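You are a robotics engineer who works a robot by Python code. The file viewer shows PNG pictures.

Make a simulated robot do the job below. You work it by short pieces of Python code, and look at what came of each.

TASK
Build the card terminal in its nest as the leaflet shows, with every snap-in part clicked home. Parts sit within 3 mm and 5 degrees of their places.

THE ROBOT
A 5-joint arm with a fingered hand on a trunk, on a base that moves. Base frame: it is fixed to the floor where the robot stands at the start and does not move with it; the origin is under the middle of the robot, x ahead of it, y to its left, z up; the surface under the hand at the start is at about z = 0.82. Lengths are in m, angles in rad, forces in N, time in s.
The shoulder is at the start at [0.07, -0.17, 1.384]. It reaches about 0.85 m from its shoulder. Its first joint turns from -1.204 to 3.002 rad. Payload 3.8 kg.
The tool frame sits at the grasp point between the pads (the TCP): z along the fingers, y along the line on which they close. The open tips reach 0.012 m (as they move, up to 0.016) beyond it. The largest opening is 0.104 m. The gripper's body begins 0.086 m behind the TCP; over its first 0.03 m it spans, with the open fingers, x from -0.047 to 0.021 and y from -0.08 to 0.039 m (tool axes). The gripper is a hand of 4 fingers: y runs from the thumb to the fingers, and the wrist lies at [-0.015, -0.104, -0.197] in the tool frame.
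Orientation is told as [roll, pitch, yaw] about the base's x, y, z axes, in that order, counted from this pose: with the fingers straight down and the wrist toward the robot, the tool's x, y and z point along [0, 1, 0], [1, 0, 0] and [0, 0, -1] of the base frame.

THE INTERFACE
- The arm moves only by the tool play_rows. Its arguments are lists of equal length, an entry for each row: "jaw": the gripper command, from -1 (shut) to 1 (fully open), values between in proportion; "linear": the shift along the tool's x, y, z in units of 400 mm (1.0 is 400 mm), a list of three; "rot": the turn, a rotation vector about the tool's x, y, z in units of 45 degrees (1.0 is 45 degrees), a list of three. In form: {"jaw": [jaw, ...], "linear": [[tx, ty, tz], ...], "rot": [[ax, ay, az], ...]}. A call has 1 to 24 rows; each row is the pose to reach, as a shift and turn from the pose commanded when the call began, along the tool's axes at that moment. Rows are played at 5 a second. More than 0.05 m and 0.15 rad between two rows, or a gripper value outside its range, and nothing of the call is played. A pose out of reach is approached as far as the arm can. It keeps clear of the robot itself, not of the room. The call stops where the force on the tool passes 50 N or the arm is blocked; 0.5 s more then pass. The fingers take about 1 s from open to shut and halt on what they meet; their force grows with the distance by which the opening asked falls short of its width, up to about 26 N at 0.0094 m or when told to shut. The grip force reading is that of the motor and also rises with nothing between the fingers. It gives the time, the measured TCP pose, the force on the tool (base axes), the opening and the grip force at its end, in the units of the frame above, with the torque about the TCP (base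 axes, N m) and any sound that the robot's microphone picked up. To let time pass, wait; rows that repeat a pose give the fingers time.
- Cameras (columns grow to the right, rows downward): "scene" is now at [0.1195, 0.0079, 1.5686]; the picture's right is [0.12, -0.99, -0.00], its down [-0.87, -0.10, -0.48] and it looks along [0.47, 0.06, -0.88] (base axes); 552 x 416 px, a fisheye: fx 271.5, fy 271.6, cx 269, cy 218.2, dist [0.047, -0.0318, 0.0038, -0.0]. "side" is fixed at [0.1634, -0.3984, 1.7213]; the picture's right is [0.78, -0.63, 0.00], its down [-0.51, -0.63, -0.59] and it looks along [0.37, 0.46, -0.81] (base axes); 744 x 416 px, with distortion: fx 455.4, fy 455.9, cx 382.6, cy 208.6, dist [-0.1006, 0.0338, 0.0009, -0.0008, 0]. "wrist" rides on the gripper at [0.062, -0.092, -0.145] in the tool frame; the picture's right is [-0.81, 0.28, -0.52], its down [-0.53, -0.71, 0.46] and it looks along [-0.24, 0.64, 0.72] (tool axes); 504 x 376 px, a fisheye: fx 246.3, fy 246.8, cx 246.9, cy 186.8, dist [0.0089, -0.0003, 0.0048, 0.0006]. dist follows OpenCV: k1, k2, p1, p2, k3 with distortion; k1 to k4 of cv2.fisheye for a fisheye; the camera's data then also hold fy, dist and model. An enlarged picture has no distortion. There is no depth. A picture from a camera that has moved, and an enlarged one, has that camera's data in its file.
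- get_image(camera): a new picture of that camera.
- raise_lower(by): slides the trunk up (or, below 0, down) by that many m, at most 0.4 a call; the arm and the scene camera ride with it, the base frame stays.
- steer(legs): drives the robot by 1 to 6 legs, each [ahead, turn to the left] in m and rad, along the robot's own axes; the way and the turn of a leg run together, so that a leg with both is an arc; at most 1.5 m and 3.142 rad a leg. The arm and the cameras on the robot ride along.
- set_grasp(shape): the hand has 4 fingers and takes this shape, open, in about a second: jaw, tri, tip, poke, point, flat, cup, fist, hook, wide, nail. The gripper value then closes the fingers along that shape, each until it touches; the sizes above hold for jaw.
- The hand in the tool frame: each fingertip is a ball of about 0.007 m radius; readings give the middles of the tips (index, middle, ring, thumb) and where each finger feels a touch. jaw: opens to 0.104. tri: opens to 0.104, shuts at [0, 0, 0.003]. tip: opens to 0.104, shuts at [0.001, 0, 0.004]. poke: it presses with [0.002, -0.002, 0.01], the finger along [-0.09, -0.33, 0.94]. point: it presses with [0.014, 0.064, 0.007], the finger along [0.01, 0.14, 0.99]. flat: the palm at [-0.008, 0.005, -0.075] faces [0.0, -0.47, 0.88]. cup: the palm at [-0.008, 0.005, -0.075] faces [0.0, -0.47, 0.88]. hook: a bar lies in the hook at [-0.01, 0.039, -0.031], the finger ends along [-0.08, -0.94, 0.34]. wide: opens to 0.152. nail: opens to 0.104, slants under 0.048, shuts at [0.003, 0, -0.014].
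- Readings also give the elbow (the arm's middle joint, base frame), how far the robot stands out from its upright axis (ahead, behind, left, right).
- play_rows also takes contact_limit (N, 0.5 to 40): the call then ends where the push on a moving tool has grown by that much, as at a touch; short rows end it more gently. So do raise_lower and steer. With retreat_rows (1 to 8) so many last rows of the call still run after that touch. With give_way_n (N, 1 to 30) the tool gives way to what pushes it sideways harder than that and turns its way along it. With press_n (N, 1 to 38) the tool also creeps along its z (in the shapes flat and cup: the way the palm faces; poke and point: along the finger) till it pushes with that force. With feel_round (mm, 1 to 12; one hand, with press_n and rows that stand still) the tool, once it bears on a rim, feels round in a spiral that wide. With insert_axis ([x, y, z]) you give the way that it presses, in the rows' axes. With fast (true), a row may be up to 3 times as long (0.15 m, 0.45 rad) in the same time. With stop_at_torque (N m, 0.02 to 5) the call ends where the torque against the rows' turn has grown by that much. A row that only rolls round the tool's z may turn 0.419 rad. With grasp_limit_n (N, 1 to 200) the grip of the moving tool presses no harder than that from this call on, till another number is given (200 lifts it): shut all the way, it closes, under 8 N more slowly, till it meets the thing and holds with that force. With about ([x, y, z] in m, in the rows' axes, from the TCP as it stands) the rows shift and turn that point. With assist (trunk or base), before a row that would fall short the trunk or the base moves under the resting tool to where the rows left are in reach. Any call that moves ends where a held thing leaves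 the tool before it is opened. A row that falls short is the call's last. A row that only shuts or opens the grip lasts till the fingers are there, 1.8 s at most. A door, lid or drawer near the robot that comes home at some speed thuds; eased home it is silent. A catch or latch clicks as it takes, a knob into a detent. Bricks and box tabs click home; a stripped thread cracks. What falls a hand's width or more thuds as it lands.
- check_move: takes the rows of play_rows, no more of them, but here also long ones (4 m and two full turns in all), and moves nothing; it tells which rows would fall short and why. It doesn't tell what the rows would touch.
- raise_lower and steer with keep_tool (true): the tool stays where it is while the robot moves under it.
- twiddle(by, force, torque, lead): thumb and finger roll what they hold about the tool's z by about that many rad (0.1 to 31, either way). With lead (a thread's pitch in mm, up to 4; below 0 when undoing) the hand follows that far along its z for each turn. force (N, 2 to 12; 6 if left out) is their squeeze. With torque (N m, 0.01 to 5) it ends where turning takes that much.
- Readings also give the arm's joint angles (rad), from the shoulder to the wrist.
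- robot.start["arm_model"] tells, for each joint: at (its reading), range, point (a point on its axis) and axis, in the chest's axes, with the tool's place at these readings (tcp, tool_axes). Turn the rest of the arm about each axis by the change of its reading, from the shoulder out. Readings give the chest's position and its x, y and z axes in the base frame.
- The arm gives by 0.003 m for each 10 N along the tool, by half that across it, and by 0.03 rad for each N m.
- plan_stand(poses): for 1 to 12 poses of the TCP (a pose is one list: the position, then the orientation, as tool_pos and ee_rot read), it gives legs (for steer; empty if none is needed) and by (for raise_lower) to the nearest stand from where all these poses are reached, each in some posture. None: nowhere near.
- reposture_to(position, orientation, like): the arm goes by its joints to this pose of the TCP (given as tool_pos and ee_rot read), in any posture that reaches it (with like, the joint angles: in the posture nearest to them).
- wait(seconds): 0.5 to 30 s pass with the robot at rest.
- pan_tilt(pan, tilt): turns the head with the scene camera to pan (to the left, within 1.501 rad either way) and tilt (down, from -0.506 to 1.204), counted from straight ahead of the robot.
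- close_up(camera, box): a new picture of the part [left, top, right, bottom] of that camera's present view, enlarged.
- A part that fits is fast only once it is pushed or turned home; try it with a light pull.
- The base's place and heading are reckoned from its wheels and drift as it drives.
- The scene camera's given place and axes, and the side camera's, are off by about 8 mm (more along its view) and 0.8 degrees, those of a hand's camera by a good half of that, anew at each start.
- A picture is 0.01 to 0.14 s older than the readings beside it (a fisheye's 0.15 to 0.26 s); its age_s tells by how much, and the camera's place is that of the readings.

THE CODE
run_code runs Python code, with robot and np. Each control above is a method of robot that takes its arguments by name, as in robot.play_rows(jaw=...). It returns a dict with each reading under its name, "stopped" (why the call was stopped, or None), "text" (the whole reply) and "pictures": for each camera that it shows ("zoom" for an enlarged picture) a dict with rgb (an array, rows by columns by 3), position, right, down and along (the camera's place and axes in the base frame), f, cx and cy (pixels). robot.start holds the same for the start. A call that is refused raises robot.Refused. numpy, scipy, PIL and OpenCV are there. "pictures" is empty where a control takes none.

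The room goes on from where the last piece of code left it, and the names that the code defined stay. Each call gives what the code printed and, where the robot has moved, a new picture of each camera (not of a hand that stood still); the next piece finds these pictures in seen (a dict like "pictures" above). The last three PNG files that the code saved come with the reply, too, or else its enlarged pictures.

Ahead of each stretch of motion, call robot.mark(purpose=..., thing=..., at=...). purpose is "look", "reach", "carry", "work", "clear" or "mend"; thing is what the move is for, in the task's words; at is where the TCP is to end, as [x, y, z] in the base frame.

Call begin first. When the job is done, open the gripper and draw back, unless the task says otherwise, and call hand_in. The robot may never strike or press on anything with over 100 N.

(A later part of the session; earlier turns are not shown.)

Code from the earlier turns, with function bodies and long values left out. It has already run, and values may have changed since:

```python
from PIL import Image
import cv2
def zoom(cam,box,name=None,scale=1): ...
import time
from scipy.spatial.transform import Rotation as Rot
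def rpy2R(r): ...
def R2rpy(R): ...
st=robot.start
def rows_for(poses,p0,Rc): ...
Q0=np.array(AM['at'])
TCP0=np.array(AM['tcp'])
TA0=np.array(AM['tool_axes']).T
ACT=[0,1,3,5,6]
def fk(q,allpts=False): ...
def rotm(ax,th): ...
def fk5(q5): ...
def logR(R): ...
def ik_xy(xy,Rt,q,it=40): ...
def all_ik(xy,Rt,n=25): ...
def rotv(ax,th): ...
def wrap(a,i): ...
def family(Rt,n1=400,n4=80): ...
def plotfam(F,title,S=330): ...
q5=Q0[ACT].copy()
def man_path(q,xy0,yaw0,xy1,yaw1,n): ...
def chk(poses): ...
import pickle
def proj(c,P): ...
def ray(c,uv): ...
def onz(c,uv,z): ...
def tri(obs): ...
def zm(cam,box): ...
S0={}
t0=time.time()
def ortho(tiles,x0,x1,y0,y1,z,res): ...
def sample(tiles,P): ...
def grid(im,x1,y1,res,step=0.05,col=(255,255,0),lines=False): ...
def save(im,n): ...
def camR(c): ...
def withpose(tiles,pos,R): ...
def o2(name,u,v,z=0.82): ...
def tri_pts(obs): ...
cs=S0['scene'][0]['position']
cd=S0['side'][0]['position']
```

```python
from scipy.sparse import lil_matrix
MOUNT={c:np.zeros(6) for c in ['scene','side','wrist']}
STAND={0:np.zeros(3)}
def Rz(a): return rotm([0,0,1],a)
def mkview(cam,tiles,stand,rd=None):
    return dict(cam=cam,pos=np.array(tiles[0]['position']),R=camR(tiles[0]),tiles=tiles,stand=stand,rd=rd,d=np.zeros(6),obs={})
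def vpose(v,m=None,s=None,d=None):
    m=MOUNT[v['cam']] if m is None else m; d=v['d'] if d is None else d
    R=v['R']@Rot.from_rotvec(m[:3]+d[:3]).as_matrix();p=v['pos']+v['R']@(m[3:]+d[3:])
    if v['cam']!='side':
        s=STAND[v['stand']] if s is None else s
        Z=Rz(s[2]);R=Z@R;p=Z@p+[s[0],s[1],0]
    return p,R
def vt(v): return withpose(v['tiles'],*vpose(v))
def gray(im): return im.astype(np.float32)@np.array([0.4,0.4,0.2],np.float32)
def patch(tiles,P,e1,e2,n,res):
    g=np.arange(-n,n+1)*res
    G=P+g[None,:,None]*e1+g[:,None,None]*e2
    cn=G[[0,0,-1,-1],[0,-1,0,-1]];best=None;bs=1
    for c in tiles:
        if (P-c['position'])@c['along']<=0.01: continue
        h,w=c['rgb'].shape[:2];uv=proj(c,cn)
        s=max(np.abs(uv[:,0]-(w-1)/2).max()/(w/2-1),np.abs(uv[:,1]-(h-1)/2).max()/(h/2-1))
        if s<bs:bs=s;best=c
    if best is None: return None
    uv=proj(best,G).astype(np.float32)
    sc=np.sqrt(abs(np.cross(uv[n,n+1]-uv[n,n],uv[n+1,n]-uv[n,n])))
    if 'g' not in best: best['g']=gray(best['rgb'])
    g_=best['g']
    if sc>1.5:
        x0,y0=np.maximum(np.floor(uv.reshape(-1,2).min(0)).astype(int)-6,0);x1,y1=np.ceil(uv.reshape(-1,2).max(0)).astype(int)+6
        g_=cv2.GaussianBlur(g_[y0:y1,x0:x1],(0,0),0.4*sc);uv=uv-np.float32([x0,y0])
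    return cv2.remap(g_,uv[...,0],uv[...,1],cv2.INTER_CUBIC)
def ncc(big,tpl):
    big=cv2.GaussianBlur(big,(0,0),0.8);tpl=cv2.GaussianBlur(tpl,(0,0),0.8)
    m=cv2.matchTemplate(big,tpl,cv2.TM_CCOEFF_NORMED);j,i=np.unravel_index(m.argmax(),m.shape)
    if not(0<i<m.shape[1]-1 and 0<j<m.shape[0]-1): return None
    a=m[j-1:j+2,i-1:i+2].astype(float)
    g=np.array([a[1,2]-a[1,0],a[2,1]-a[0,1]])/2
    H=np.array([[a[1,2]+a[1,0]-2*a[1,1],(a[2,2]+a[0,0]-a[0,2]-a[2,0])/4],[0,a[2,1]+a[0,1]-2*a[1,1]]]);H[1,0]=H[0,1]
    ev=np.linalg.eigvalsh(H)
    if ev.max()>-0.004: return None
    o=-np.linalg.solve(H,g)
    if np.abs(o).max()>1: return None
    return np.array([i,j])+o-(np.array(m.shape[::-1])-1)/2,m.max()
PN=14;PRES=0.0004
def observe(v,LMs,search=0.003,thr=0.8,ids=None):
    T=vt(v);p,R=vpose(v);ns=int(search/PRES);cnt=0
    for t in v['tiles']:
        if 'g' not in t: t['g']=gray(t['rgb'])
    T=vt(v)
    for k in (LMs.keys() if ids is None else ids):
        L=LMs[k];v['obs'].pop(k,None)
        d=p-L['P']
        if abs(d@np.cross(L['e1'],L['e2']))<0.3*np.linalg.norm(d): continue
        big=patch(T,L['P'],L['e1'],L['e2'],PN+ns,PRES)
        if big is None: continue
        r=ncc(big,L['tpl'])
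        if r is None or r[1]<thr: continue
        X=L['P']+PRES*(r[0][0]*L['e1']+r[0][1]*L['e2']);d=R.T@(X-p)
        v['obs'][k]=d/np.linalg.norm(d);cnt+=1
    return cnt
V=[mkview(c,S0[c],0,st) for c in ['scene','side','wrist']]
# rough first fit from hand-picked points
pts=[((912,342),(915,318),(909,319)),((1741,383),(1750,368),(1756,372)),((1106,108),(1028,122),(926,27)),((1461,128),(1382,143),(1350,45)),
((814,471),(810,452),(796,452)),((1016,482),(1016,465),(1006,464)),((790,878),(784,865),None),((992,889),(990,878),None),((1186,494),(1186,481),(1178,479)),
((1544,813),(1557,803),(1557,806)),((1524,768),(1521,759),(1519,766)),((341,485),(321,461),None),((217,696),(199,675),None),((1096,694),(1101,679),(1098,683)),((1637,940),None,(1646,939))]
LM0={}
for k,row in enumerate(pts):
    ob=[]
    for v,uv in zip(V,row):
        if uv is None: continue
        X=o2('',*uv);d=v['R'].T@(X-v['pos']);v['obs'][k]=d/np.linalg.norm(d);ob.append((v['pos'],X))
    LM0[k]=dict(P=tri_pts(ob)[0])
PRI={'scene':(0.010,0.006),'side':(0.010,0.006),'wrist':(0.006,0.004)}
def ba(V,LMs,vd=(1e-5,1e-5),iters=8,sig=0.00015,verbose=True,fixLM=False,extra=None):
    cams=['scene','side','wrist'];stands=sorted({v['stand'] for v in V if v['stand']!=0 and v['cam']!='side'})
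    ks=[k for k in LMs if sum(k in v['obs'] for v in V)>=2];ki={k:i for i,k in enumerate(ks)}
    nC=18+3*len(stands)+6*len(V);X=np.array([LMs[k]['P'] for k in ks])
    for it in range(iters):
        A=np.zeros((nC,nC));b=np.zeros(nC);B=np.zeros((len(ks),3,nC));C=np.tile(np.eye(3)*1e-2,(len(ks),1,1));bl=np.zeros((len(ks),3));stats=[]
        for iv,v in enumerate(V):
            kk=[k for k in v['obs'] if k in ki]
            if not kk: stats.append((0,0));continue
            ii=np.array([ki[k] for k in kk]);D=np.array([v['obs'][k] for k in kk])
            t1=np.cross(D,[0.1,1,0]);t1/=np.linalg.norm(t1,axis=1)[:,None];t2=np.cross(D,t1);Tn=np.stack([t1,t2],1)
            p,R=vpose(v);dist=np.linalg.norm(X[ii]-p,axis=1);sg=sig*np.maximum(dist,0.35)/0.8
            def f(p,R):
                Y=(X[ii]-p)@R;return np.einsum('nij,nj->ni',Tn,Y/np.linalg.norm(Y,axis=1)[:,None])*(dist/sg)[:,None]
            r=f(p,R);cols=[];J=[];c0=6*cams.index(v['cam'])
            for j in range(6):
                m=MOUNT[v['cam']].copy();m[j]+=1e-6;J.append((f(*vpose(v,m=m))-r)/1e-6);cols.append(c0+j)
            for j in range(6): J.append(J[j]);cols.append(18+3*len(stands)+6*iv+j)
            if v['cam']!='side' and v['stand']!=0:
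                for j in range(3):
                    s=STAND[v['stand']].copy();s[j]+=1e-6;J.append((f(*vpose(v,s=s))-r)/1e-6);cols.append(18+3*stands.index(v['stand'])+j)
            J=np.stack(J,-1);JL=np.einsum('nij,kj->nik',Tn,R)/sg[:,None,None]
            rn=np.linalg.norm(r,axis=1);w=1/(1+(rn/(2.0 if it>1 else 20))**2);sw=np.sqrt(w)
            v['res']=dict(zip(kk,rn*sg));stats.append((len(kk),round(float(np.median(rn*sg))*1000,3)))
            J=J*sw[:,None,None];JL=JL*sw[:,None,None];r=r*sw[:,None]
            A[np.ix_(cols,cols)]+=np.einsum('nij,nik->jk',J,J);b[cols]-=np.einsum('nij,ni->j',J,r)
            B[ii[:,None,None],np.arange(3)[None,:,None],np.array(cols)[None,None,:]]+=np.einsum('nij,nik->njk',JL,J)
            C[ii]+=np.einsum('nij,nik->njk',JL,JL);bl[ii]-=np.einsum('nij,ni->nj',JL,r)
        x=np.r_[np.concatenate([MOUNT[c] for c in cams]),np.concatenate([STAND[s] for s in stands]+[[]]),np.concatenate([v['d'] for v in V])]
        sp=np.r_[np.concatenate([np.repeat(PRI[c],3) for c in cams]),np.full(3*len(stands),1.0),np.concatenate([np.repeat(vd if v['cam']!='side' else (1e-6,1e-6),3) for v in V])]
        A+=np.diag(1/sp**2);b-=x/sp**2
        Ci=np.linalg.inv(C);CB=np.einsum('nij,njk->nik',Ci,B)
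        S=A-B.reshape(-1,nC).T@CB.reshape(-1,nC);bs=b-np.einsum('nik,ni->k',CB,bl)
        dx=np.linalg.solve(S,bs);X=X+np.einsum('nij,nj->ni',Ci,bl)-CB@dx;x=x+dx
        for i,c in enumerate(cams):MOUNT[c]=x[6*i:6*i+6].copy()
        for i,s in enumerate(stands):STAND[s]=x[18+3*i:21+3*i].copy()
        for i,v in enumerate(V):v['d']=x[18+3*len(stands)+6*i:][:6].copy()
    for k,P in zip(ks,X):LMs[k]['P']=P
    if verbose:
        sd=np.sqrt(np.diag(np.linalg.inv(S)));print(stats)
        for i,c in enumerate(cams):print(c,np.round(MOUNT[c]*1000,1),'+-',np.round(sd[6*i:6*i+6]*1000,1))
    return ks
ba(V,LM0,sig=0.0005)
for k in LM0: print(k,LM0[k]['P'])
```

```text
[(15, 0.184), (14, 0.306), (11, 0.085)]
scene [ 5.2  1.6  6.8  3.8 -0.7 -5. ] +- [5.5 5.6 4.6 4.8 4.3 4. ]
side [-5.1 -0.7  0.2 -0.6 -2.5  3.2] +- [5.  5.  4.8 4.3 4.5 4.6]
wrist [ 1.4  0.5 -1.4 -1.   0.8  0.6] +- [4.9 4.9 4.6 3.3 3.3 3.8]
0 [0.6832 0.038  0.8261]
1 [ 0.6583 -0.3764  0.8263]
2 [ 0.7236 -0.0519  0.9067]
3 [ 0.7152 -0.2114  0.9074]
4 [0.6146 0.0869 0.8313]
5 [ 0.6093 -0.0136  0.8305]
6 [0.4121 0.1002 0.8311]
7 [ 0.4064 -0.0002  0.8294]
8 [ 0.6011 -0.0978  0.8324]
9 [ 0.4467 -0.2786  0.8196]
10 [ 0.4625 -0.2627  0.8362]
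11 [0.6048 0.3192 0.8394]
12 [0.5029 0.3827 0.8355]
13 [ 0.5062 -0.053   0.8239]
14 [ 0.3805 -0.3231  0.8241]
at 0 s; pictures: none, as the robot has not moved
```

```python
EX=np.array([1.,0,0]);EY=np.array([0,1.,0]);EZ=np.array([0,0,1.])
lp=np.array([LM0[k]['P'] for k in range(4)]);le1=(lp[1]-lp[0])/np.linalg.norm(lp[1]-lp[0]);u=(lp[2]+lp[3])/2-lp[0];u-=le1*(u@le1);le2=-u/np.linalg.norm(u);LO_=lp[0]
print(le1,le2)
def plane_img(tiles,O,e1,e2,w,h,res):
    G=O+np.arange(0,w,res)[None,:,None]*e1+np.arange(0,h,res)[:,None,None]*e2
    return sample(tiles,G)
LMs={}
def add_lms(v,O,e1,e2,w,h,n,mask=None,tag='',md=16):
    T=vt(v);im=plane_img(T,O,e1,e2,w,h,0.0005);g=gray(im)
    m=cv2.erode((im.sum(2)>0).astype(np.uint8),np.ones((30,30)))
    c=cv2.goodFeaturesToTrack(cv2.GaussianBlur(g,(0,0),1),n,0.01,md,mask=m,blockSize=9)[:,0]
    p,R=vpose(v);out=[]
    for a,b in c:
        P=O+0.0005*(a*e1+b*e2)
        if mask is not None and not mask(P): continue
        t=patch(T,P,e1,e2,PN,PRES)
        if t is None: continue
        k=max(list(LMs)+[-1])+1;LMs[k]=dict(P=P,e1=e1,e2=e2,tpl=t,tag=tag,ref=v);d=R.T@(P-p);v['obs'][k]=d/np.linalg.norm(d);out.append(k)
    return out,im
for v in V: v['obs']={}
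k1,im=add_lms(V[0],LO_-le2*0.31,le1,le2,0.415,0.31,150,tag='leaf',md=25);save(im,'a.png')
k2,_=add_lms(V[0],np.array([0.85,0.9,0.831]),-EY,-EX,1.5,0.52,500,mask=lambda P: not(P[1]<0.06 and P[0]>0.645) and P[0]>0.36+0.054*(P[1]-0.05) and not (P[1]<-0.39 and P[0]>0.5),tag='table')
for v in V[1:]: print(observe(v,LMs,search=0.008,thr=0.85))
ks=ba(V,LMs)
def retpl(LMs):
    cache={}
    for k,L in LMs.items():
        v=L['ref'];p,R=vpose(v)
        if id(v) not in cache: cache[id(v)]=vt(v)
        t=patch(cache[id(v)],L['P'],L['e1'],L['e2'],PN,PRES)
        if t is not None:
            L['tpl']=t;d=R.T@(L['P']-p);v['obs'][k]=d/np.linalg.norm(d)
for k in list(LMs):
    if k not in ks or max(v['res'].get(k,0) for v in V)>0.0004:
        LMs.pop(k);[v['obs'].pop(k,None) for v in V]
retpl(LMs)
for v in V[1:]: print(observe(v,LMs,search=0.002,thr=0.85))
ks=ba(V,LMs)
im=ortho(vt(V[0]),0.3,0.85,-0.6,0.9,0.83,0.0008)
for k in ks:
    P=LMs[k]['P']
    if LMs[k]['tag']=='table':
        uv=(int((0.9-P[1])/0.0008),int((0.85-P[0])/0.0008));cv2.circle(im,uv,2,(255,0,0),-1);cv2.putText(im,'%.0f'%(P[2]*1000-800),uv,0,0.35,(255,0,255))
save(im,'b.png')
```

```text
[-0.06   -0.9982  0.0004] [-0.4962  0.0295 -0.8677]
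328
183
[(347, 0.053), (328, 0.078), (183, 0.015)]
scene [ 2.8 -3.2  6.2 11.9 -2.8 -5.5] +- [4.2 4.1 4.4 4.  3.3 3.7]
side [-4.5  2.2 -2.  -3.9 -1.5  7.1] +- [4.2 4.2 4.4 3.3 3.3 4.5]
wrist [ 0.5  1.5 -1.8 -0.5 -0.1 -3.9] +- [4.2 4.2 4.4 3.1 3.1 3.7]
307
183
[(322, 0.048), (307, 0.067), (183, 0.015)]
scene [ 2.6 -3.1  6.1  9.9 -2.8 -6.3] +- [4.2 4.1 4.4 4.  3.3 3.7]
side [-4.6  2.5 -2.  -4.1 -1.8  5.4] +- [4.2 4.2 4.4 3.3 3.3 4.5]
wrist [ 0.4  1.6 -1.9 -1.1  0.2 -1.4] +- [4.2 4.1 4.4 3.1 3.1 3.7]
at 0 s; pictures: a.png, b.png
```

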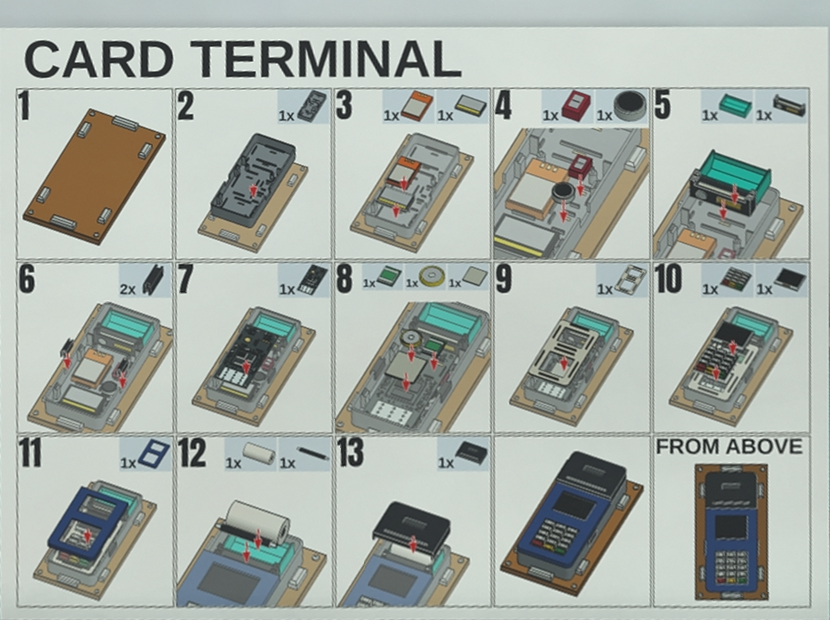

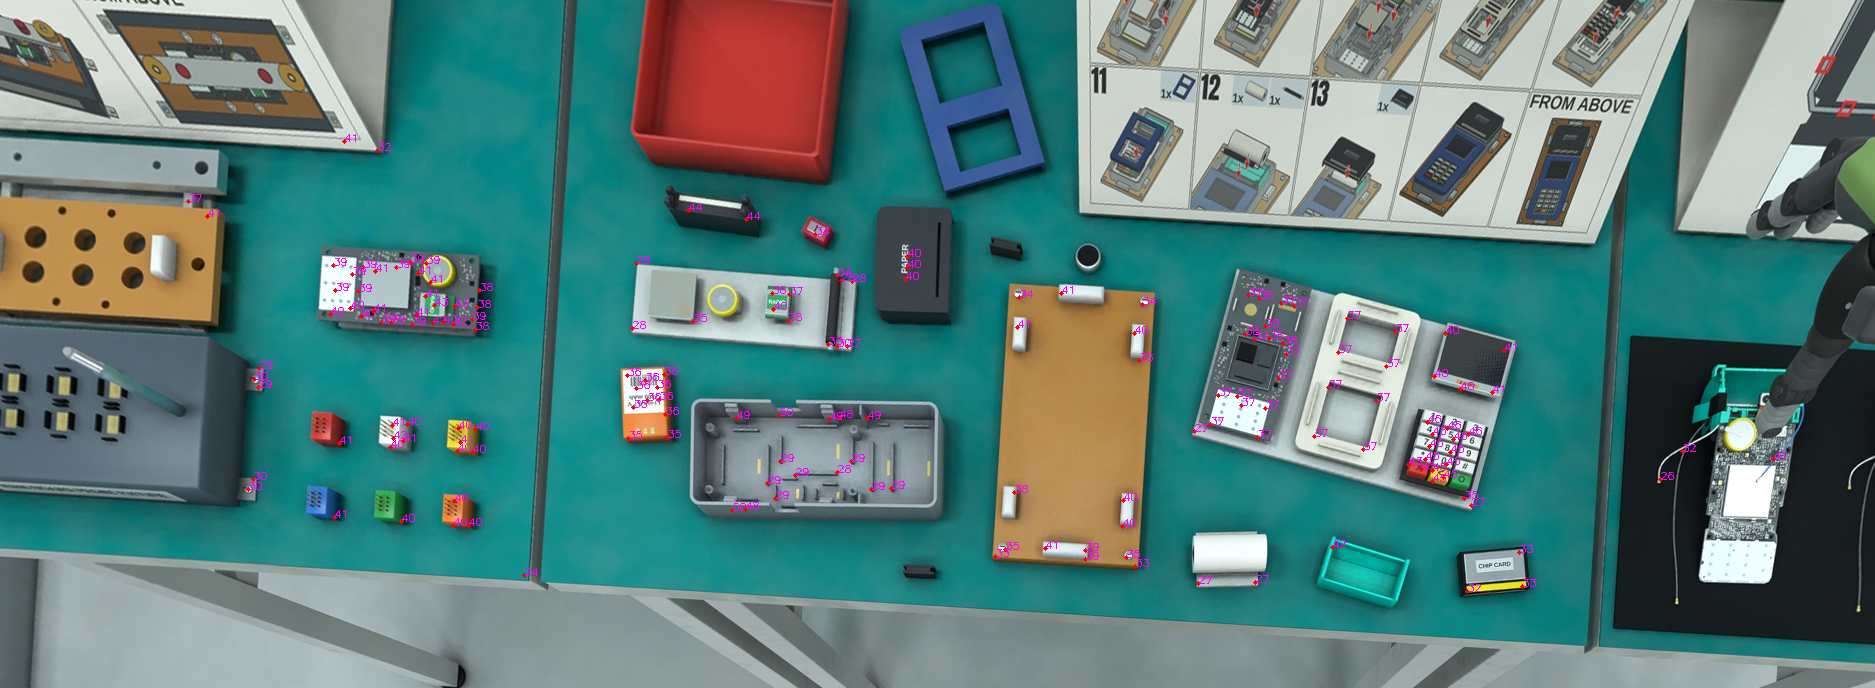

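```python
lk=[k for k in ks if LMs[k]['tag']=='leaf'];LP=np.array([LMs[k]['P'] for k in lk]);c_=LP.mean(0);nrm=np.linalg.svd(LP-c_)[2][2]
print(nrm,np.std((LP-c_)@nrm))
LO_=LO_-nrm*((LO_-c_)@nrm);le1=le1-nrm*(le1@nrm);le1/=np.linalg.norm(le1);le2=le2-nrm*(le2@nrm);le2/=np.linalg.norm(le2)
def panel(v,i,j,res=0.00014):
    O=LO_-le2*0.31+le1*(0.006+0.0794*j)+le2*(0.042+0.087*i)
    return plane_img(vt(v),O,le1,le2,0.084,0.09,res)
save(np.vstack([np.hstack([panel(V[1],0,j) for j in (1,2,3)]),np.hstack([panel(V[1],0,4),panel(V[1],1,0),panel(V[1],1,1)])]),'a.png')
save(np.vstack([np.hstack([panel(V[1],1,j) for j in (2,3,4)]),np.hstack([panel(V[1],2,0),panel(V[1],2,1),panel(V[1],2,2)])]),'b.png')
save(np.vstack([np.hstack([panel(V[2],0,j) for j in (2,3,4)]),np.hstack([panel(V[2],1,0),panel(V[2],1,2),panel(V[2],2,4)])]),'c.png')
```

```text
[-0.8623  0.0515  0.5038] 0.00012313846753037746
at 0 s; pictures: a.png, b.png, c.png
```

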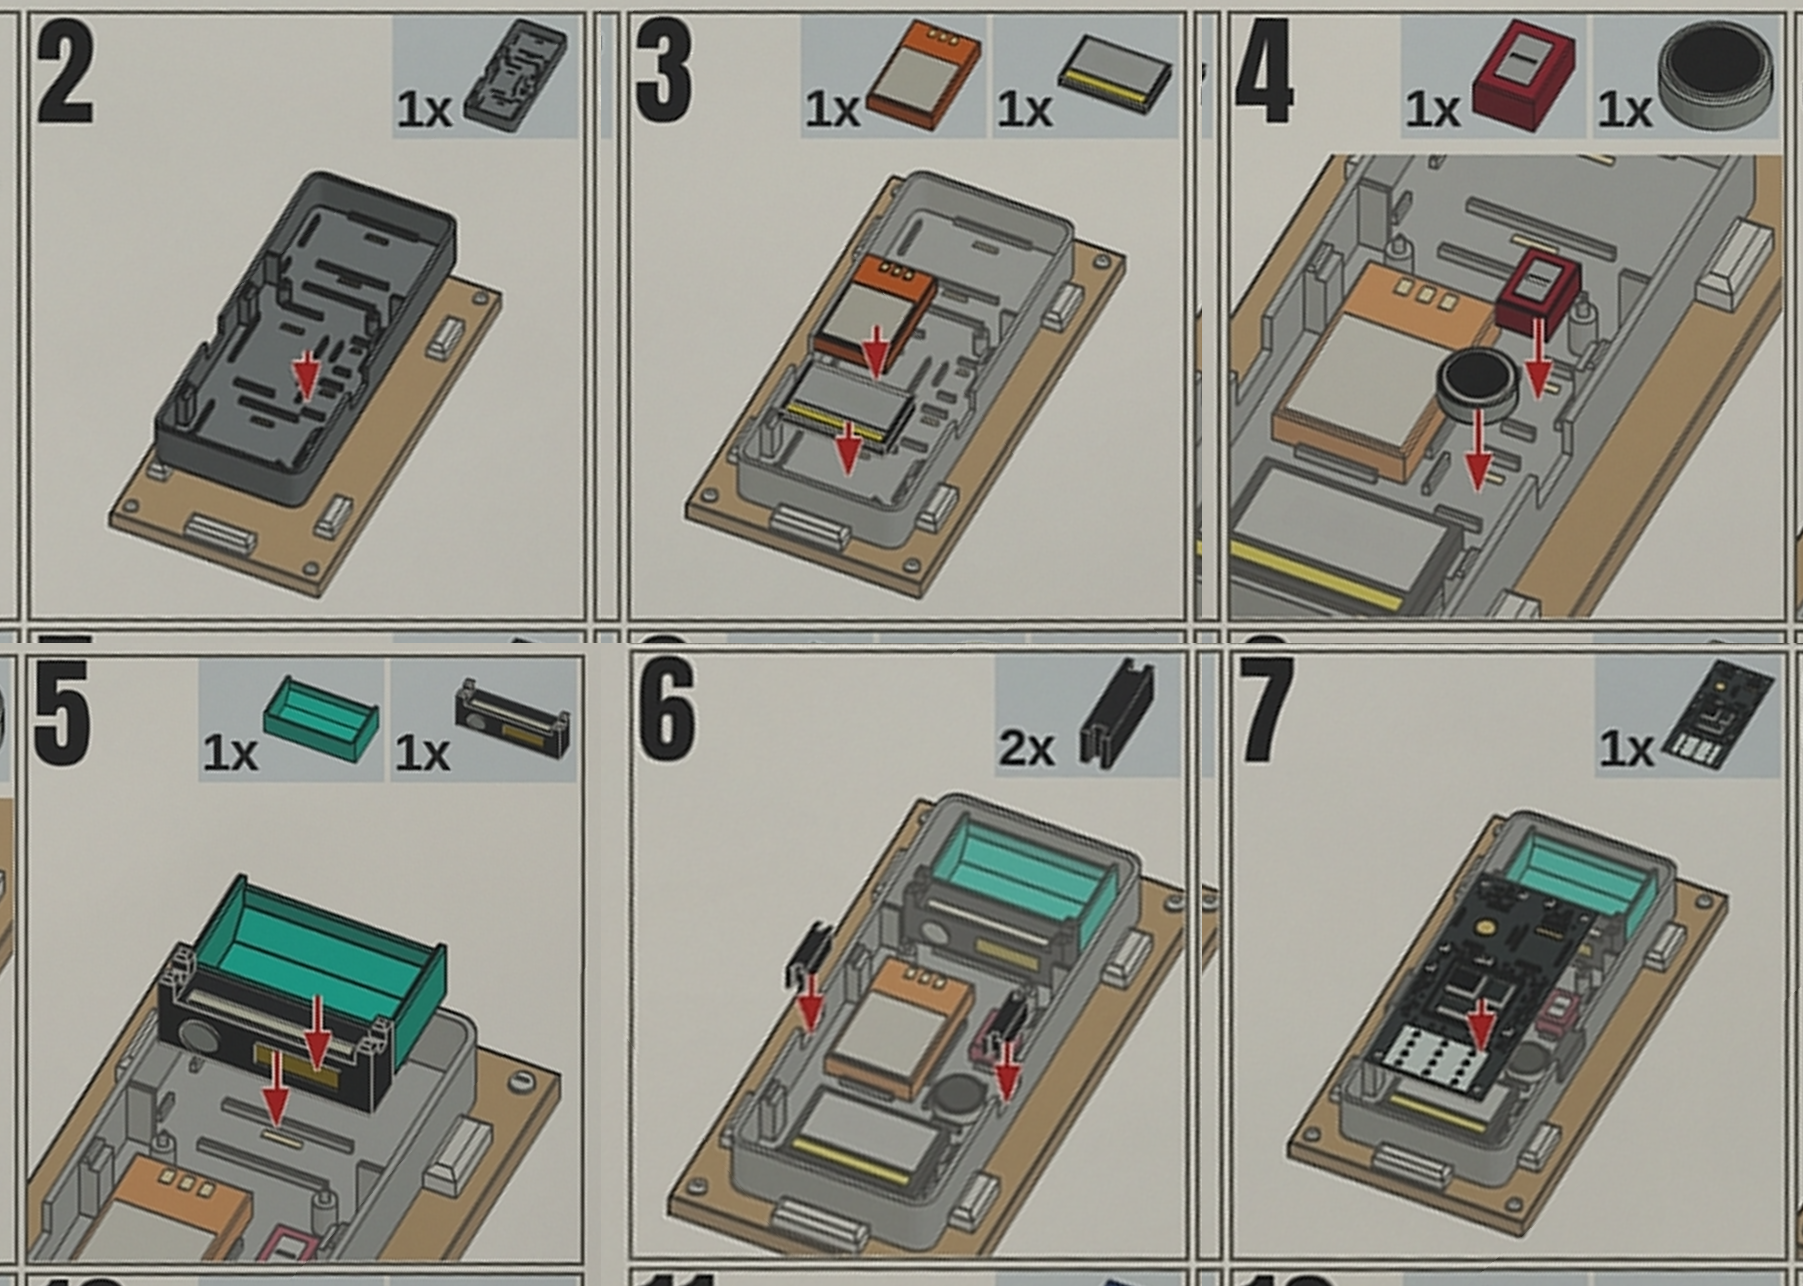

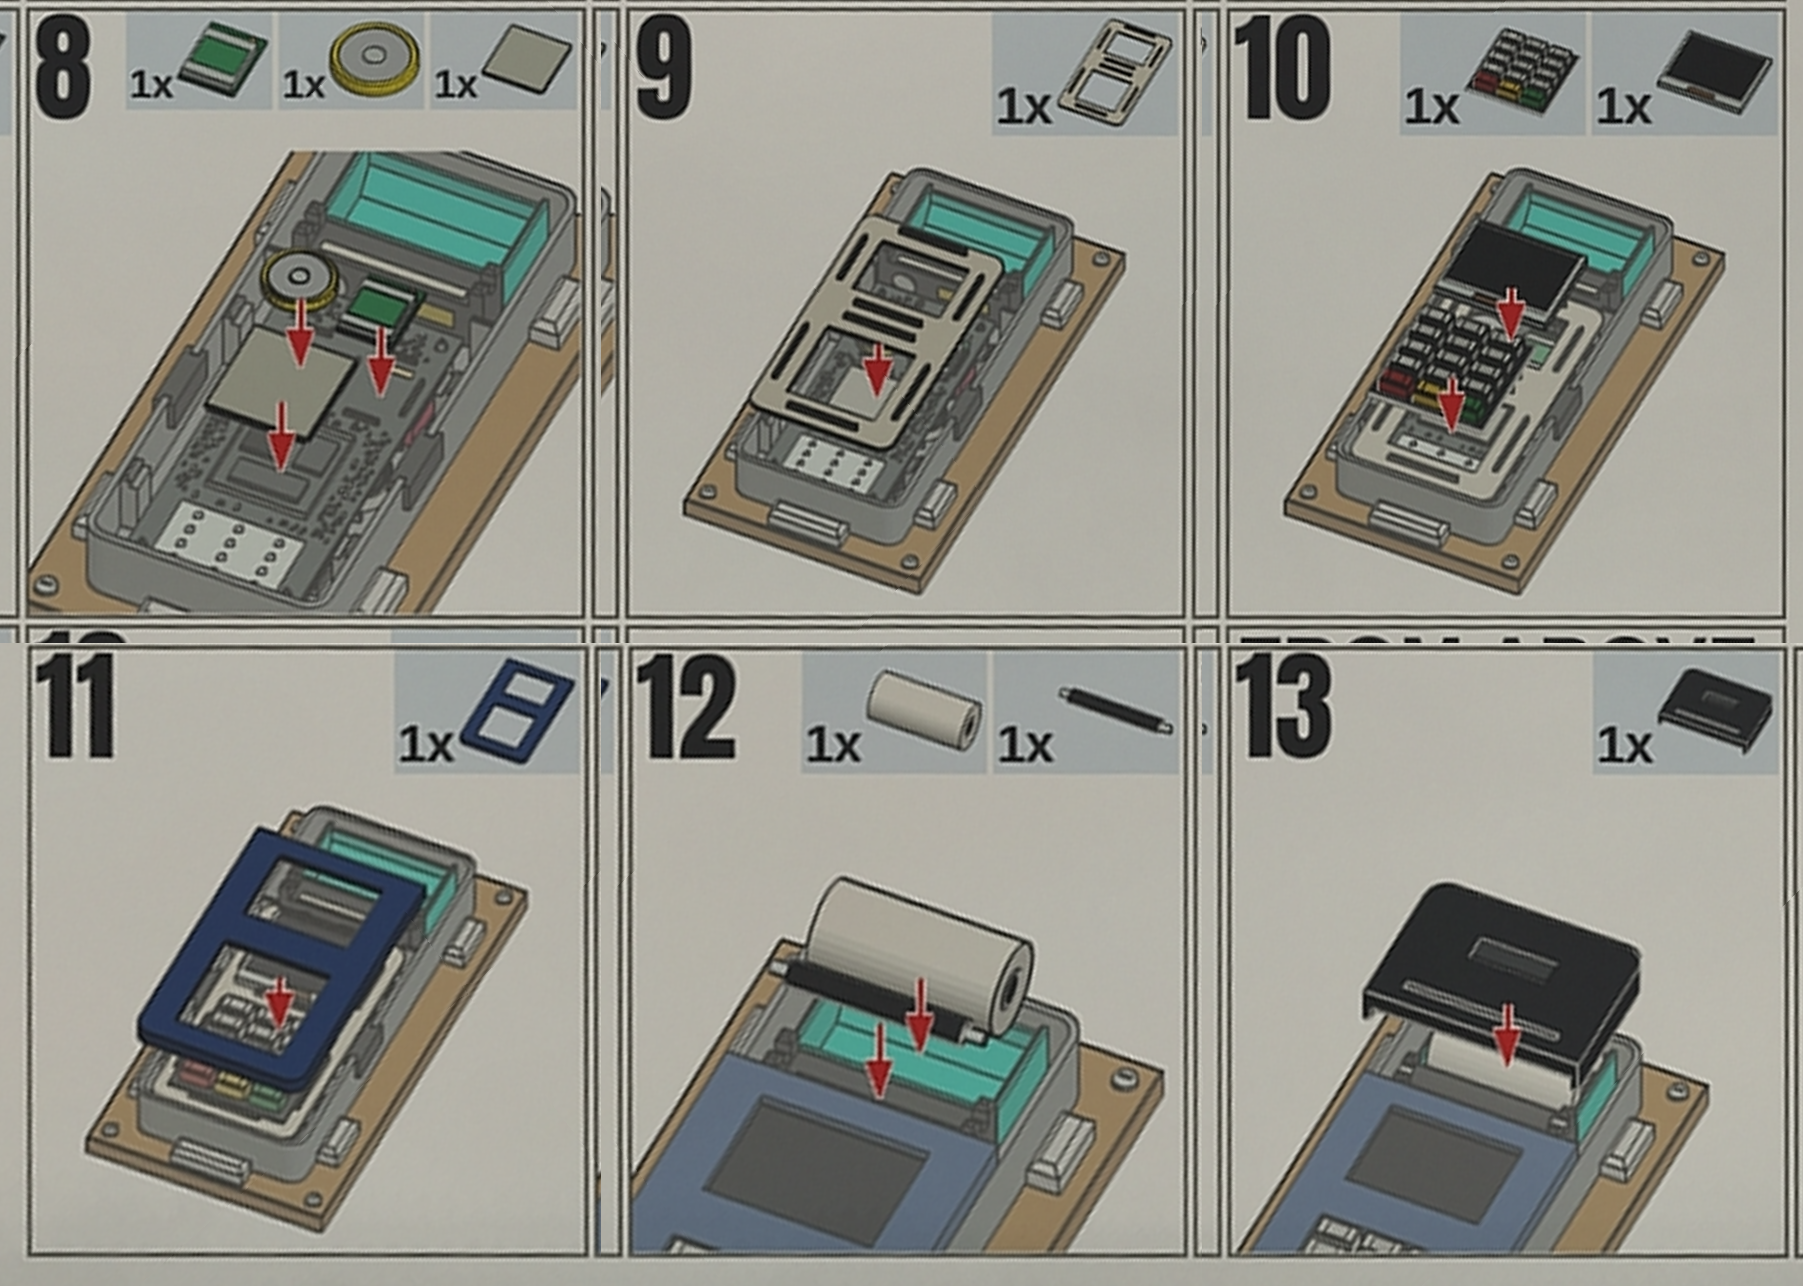

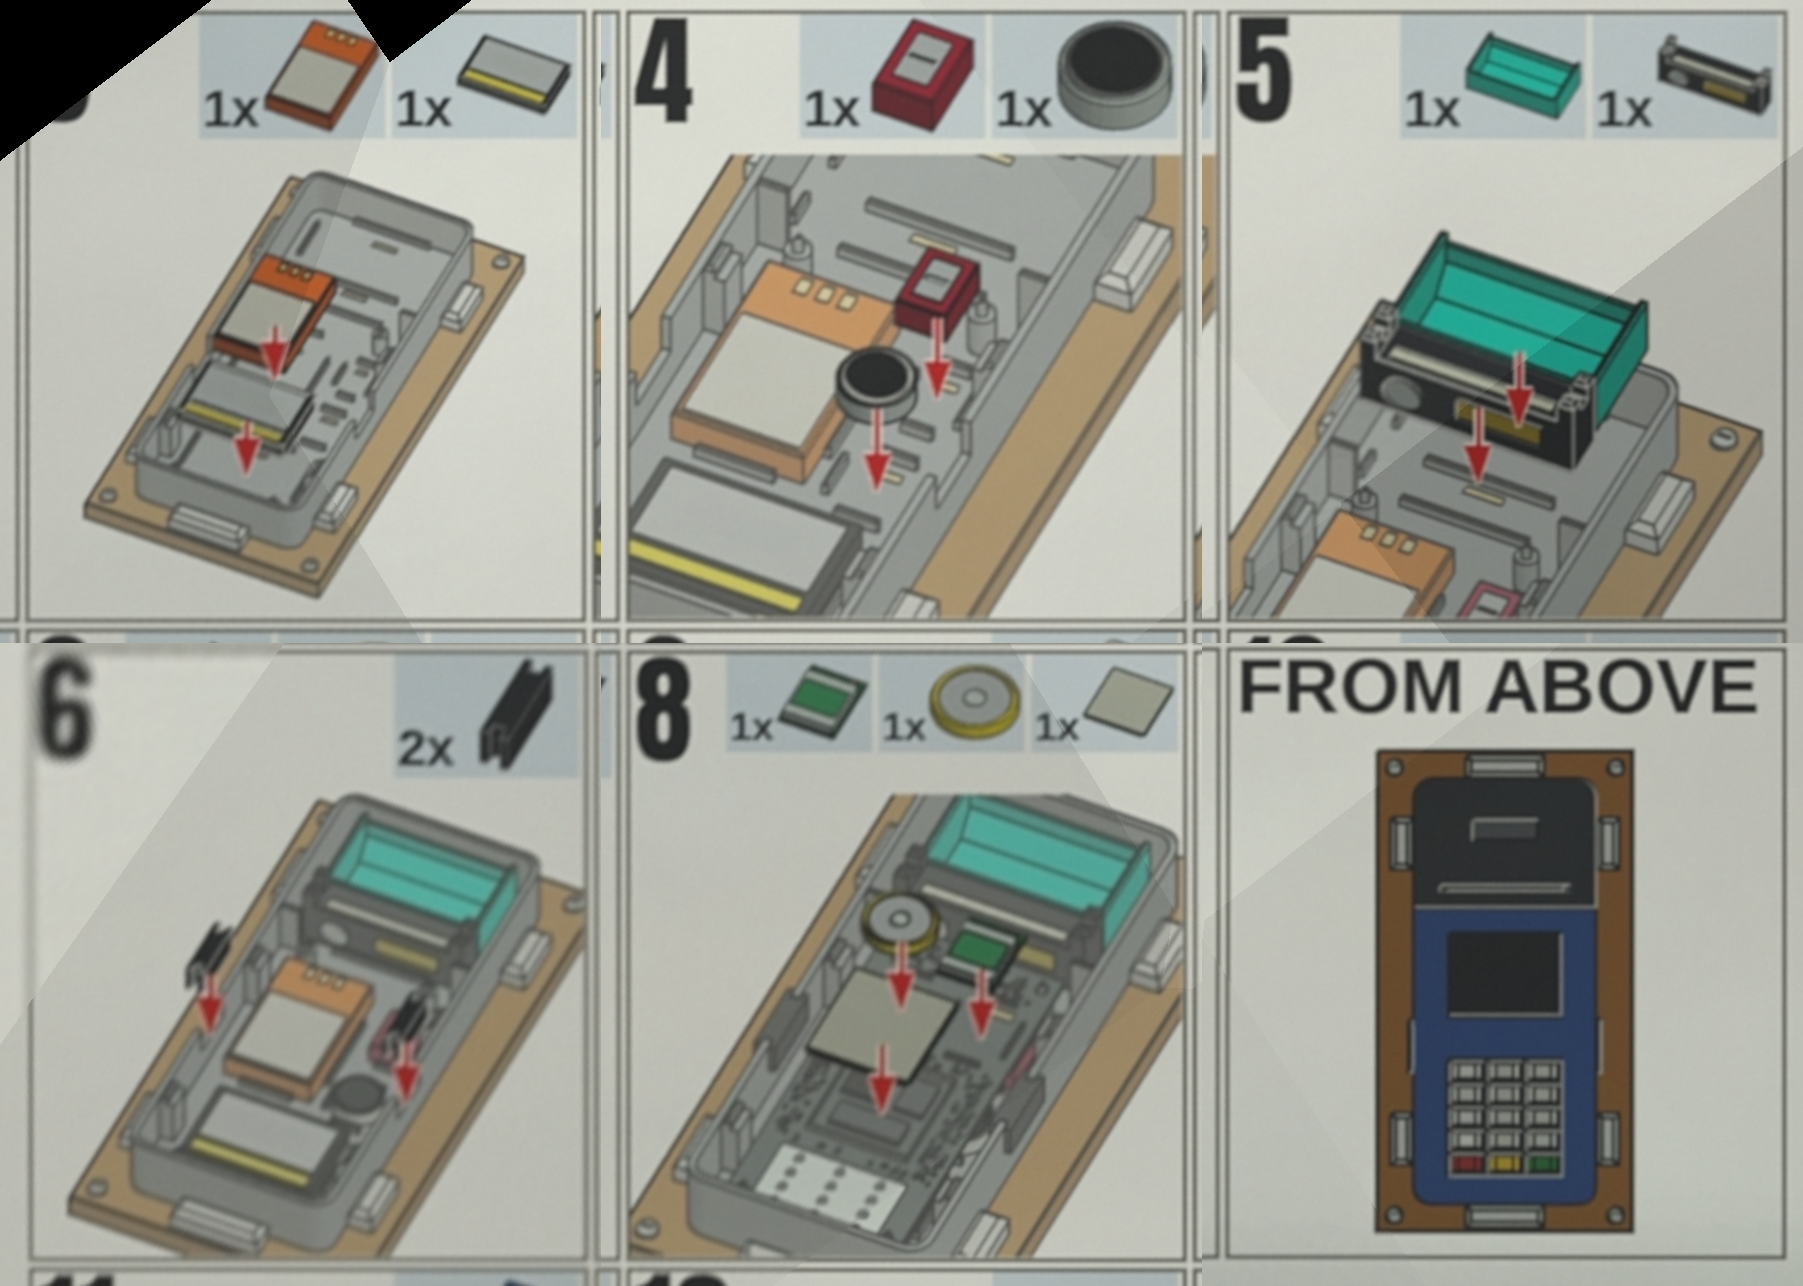

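```python
def oview(v,c,yaw,z,hu,hv,res=0.00015,step=5,gain=1.0,marks=True,gam=1.0):
    # picture: up = +u (heading yaw), left = +v ; ticks in mm about c
    T=vt(v) if isinstance(v,dict) else v
    eu=np.array([np.cos(yaw),np.sin(yaw),0]);ev=np.array([-np.sin(yaw),np.cos(yaw),0])
    nu=int(hu/res);nv=int(hv/res)
    G=np.array([c[0],c[1],z])-(np.arange(-nu,nu+1)*res)[:,None,None]*eu-(np.arange(-nv,nv+1)*res)[None,:,None]*ev
    im=sample(T,G);im=np.clip(255*(im/255.)**gam*gain,0,255).astype(np.uint8)
    if marks:
        us=[a for a in range(-200,201,step) if abs(a)<hu*1000];vs=[a for a in range(-200,201,step) if abs(a)<hv*1000]
        for a in us:
            r=int(round(nu-a/1000/res))
            if a%(2*step)==0: cv2.putText(im,str(a),(1,r+4),0,0.38,(255,255,0))
            for b in vs:
                cc=int(round(nv-b/1000/res));col=(255,0,255) if (a==0 or b==0) else (255,255,0)
                if a%(2*step)==0 and b%(2*step)==0: cv2.drawMarker(im,(cc,r),col,cv2.MARKER_CROSS,4)
                else: im[r,cc]=col
        for b in vs:
            if b%(2*step)==0: cv2.putText(im,str(b),(int(round(nv-b/1000/res))-8,10),0,0.38,(255,255,0))
    return im
cS=(0.4745,0.2445)
save(np.hstack([oview(V[0],cS,-np.pi/2,0.827,0.103,0.047),oview(V[1],cS,-np.pi/2,0.827,0.103,0.047)]),'a.png')
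save(np.hstack([oview(V[0],cS,-np.pi/2,0.851,0.103,0.047),oview(V[1],cS,-np.pi/2,0.851,0.103,0.047)]),'b.png')
```

```text
at 0 s; pictures: a.png, b.png
```

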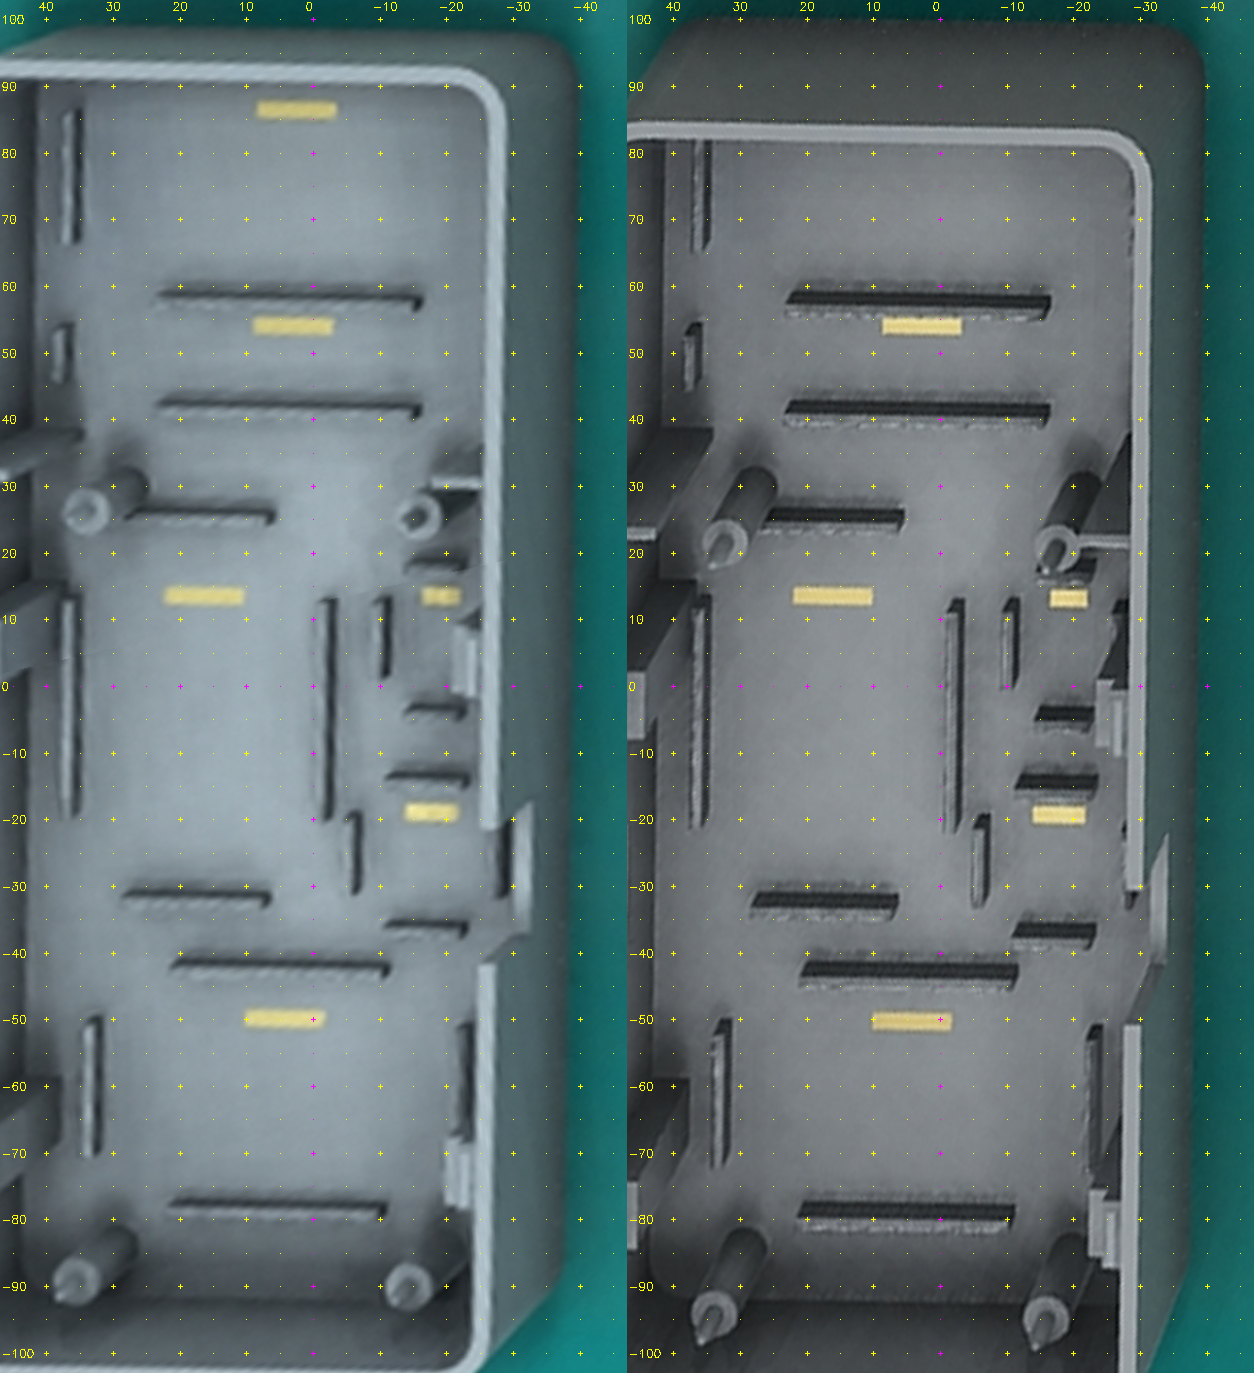

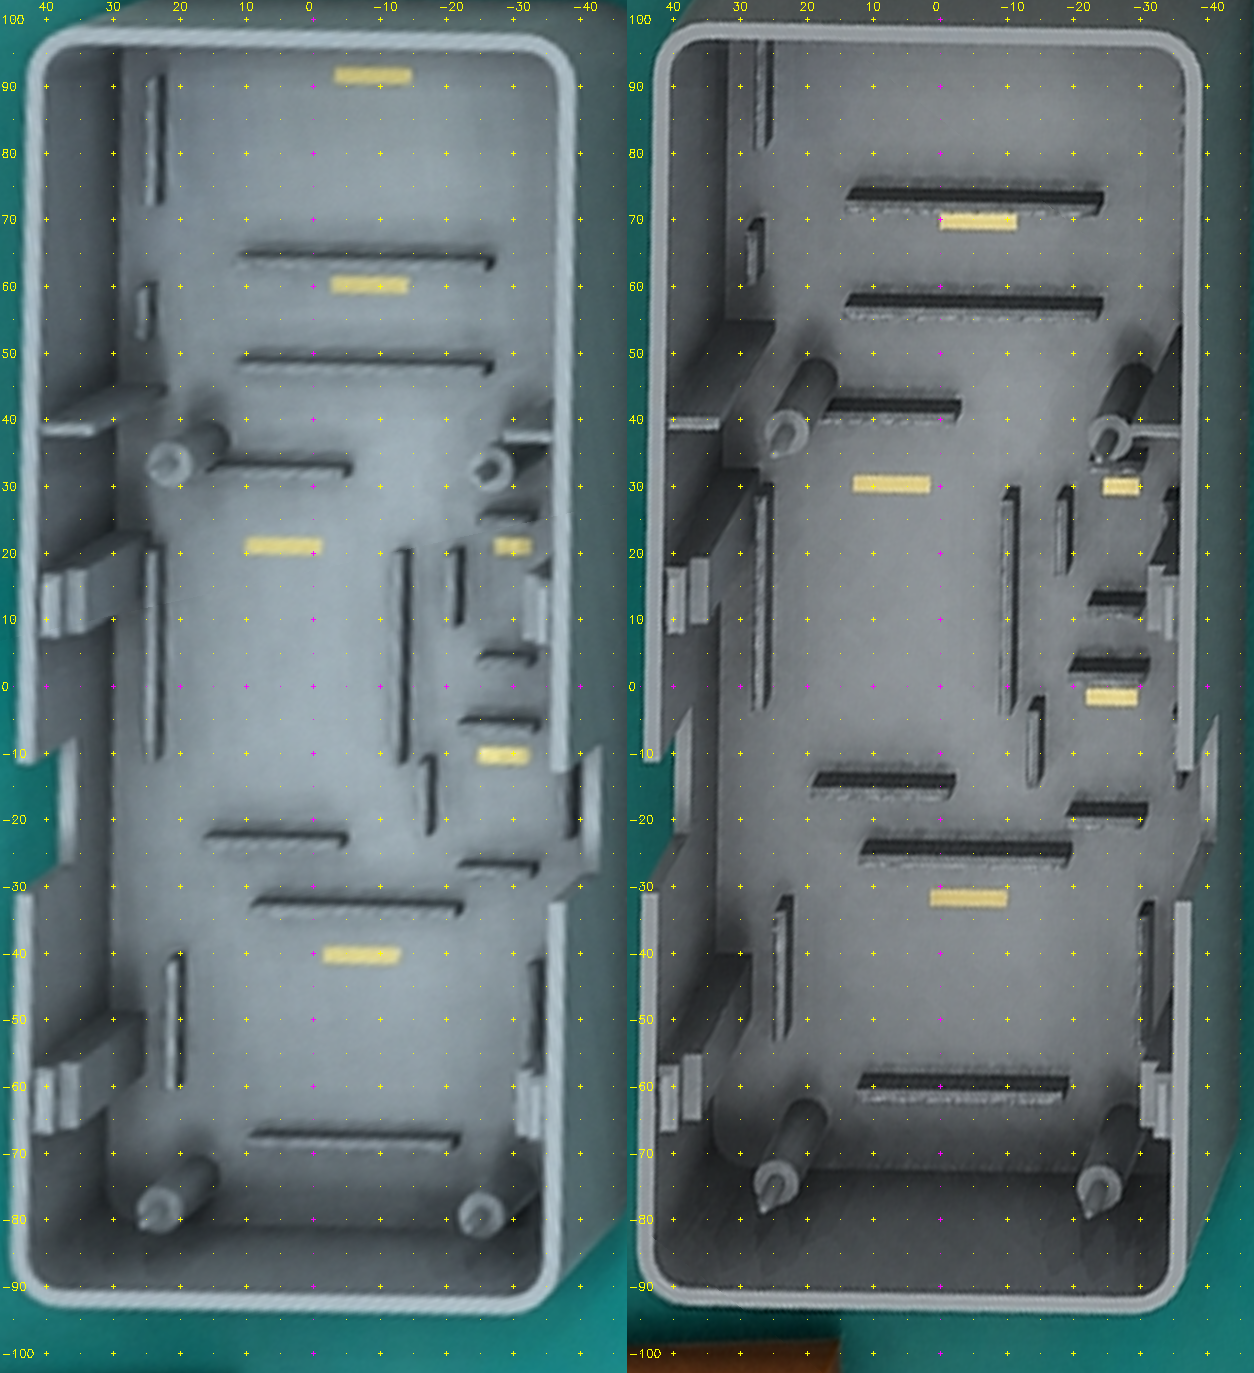

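```python
p=zm('scene',[410,160,500,250]);save(cv2.resize(p['rgb'],None,fx=1.6,fy=1.6,interpolation=cv2.INTER_CUBIC),'a.png')
p=zm('wrist',[170,130,370,340]);save(cv2.resize(p['rgb'],None,fx=1.6,fy=1.6,interpolation=cv2.INTER_CUBIC),'b.png')
def pair(c,yaw,z,hu,hv,res=0.00015,vs=(0,1),**k): return np.hstack([oview(V[i],c,yaw,z,hu,hv,res,**k) for i in vs])
save(np.vstack([pair((0.665,0.325),0,0.845,0.028,0.05,0.00012,gam=0.6),pair((0.655,0.245),0,0.833,0.02,0.05,0.00012),pair((0.642,0.066),0,0.833,0.02,0.05,0.00012,gam=0.6),pair((0.39,0.166),0,0.833,0.015,0.05,0.00012,gam=0.6)]),'c.png')
```

```text
at 0 s; pictures: a.png, b.png, c.png
```

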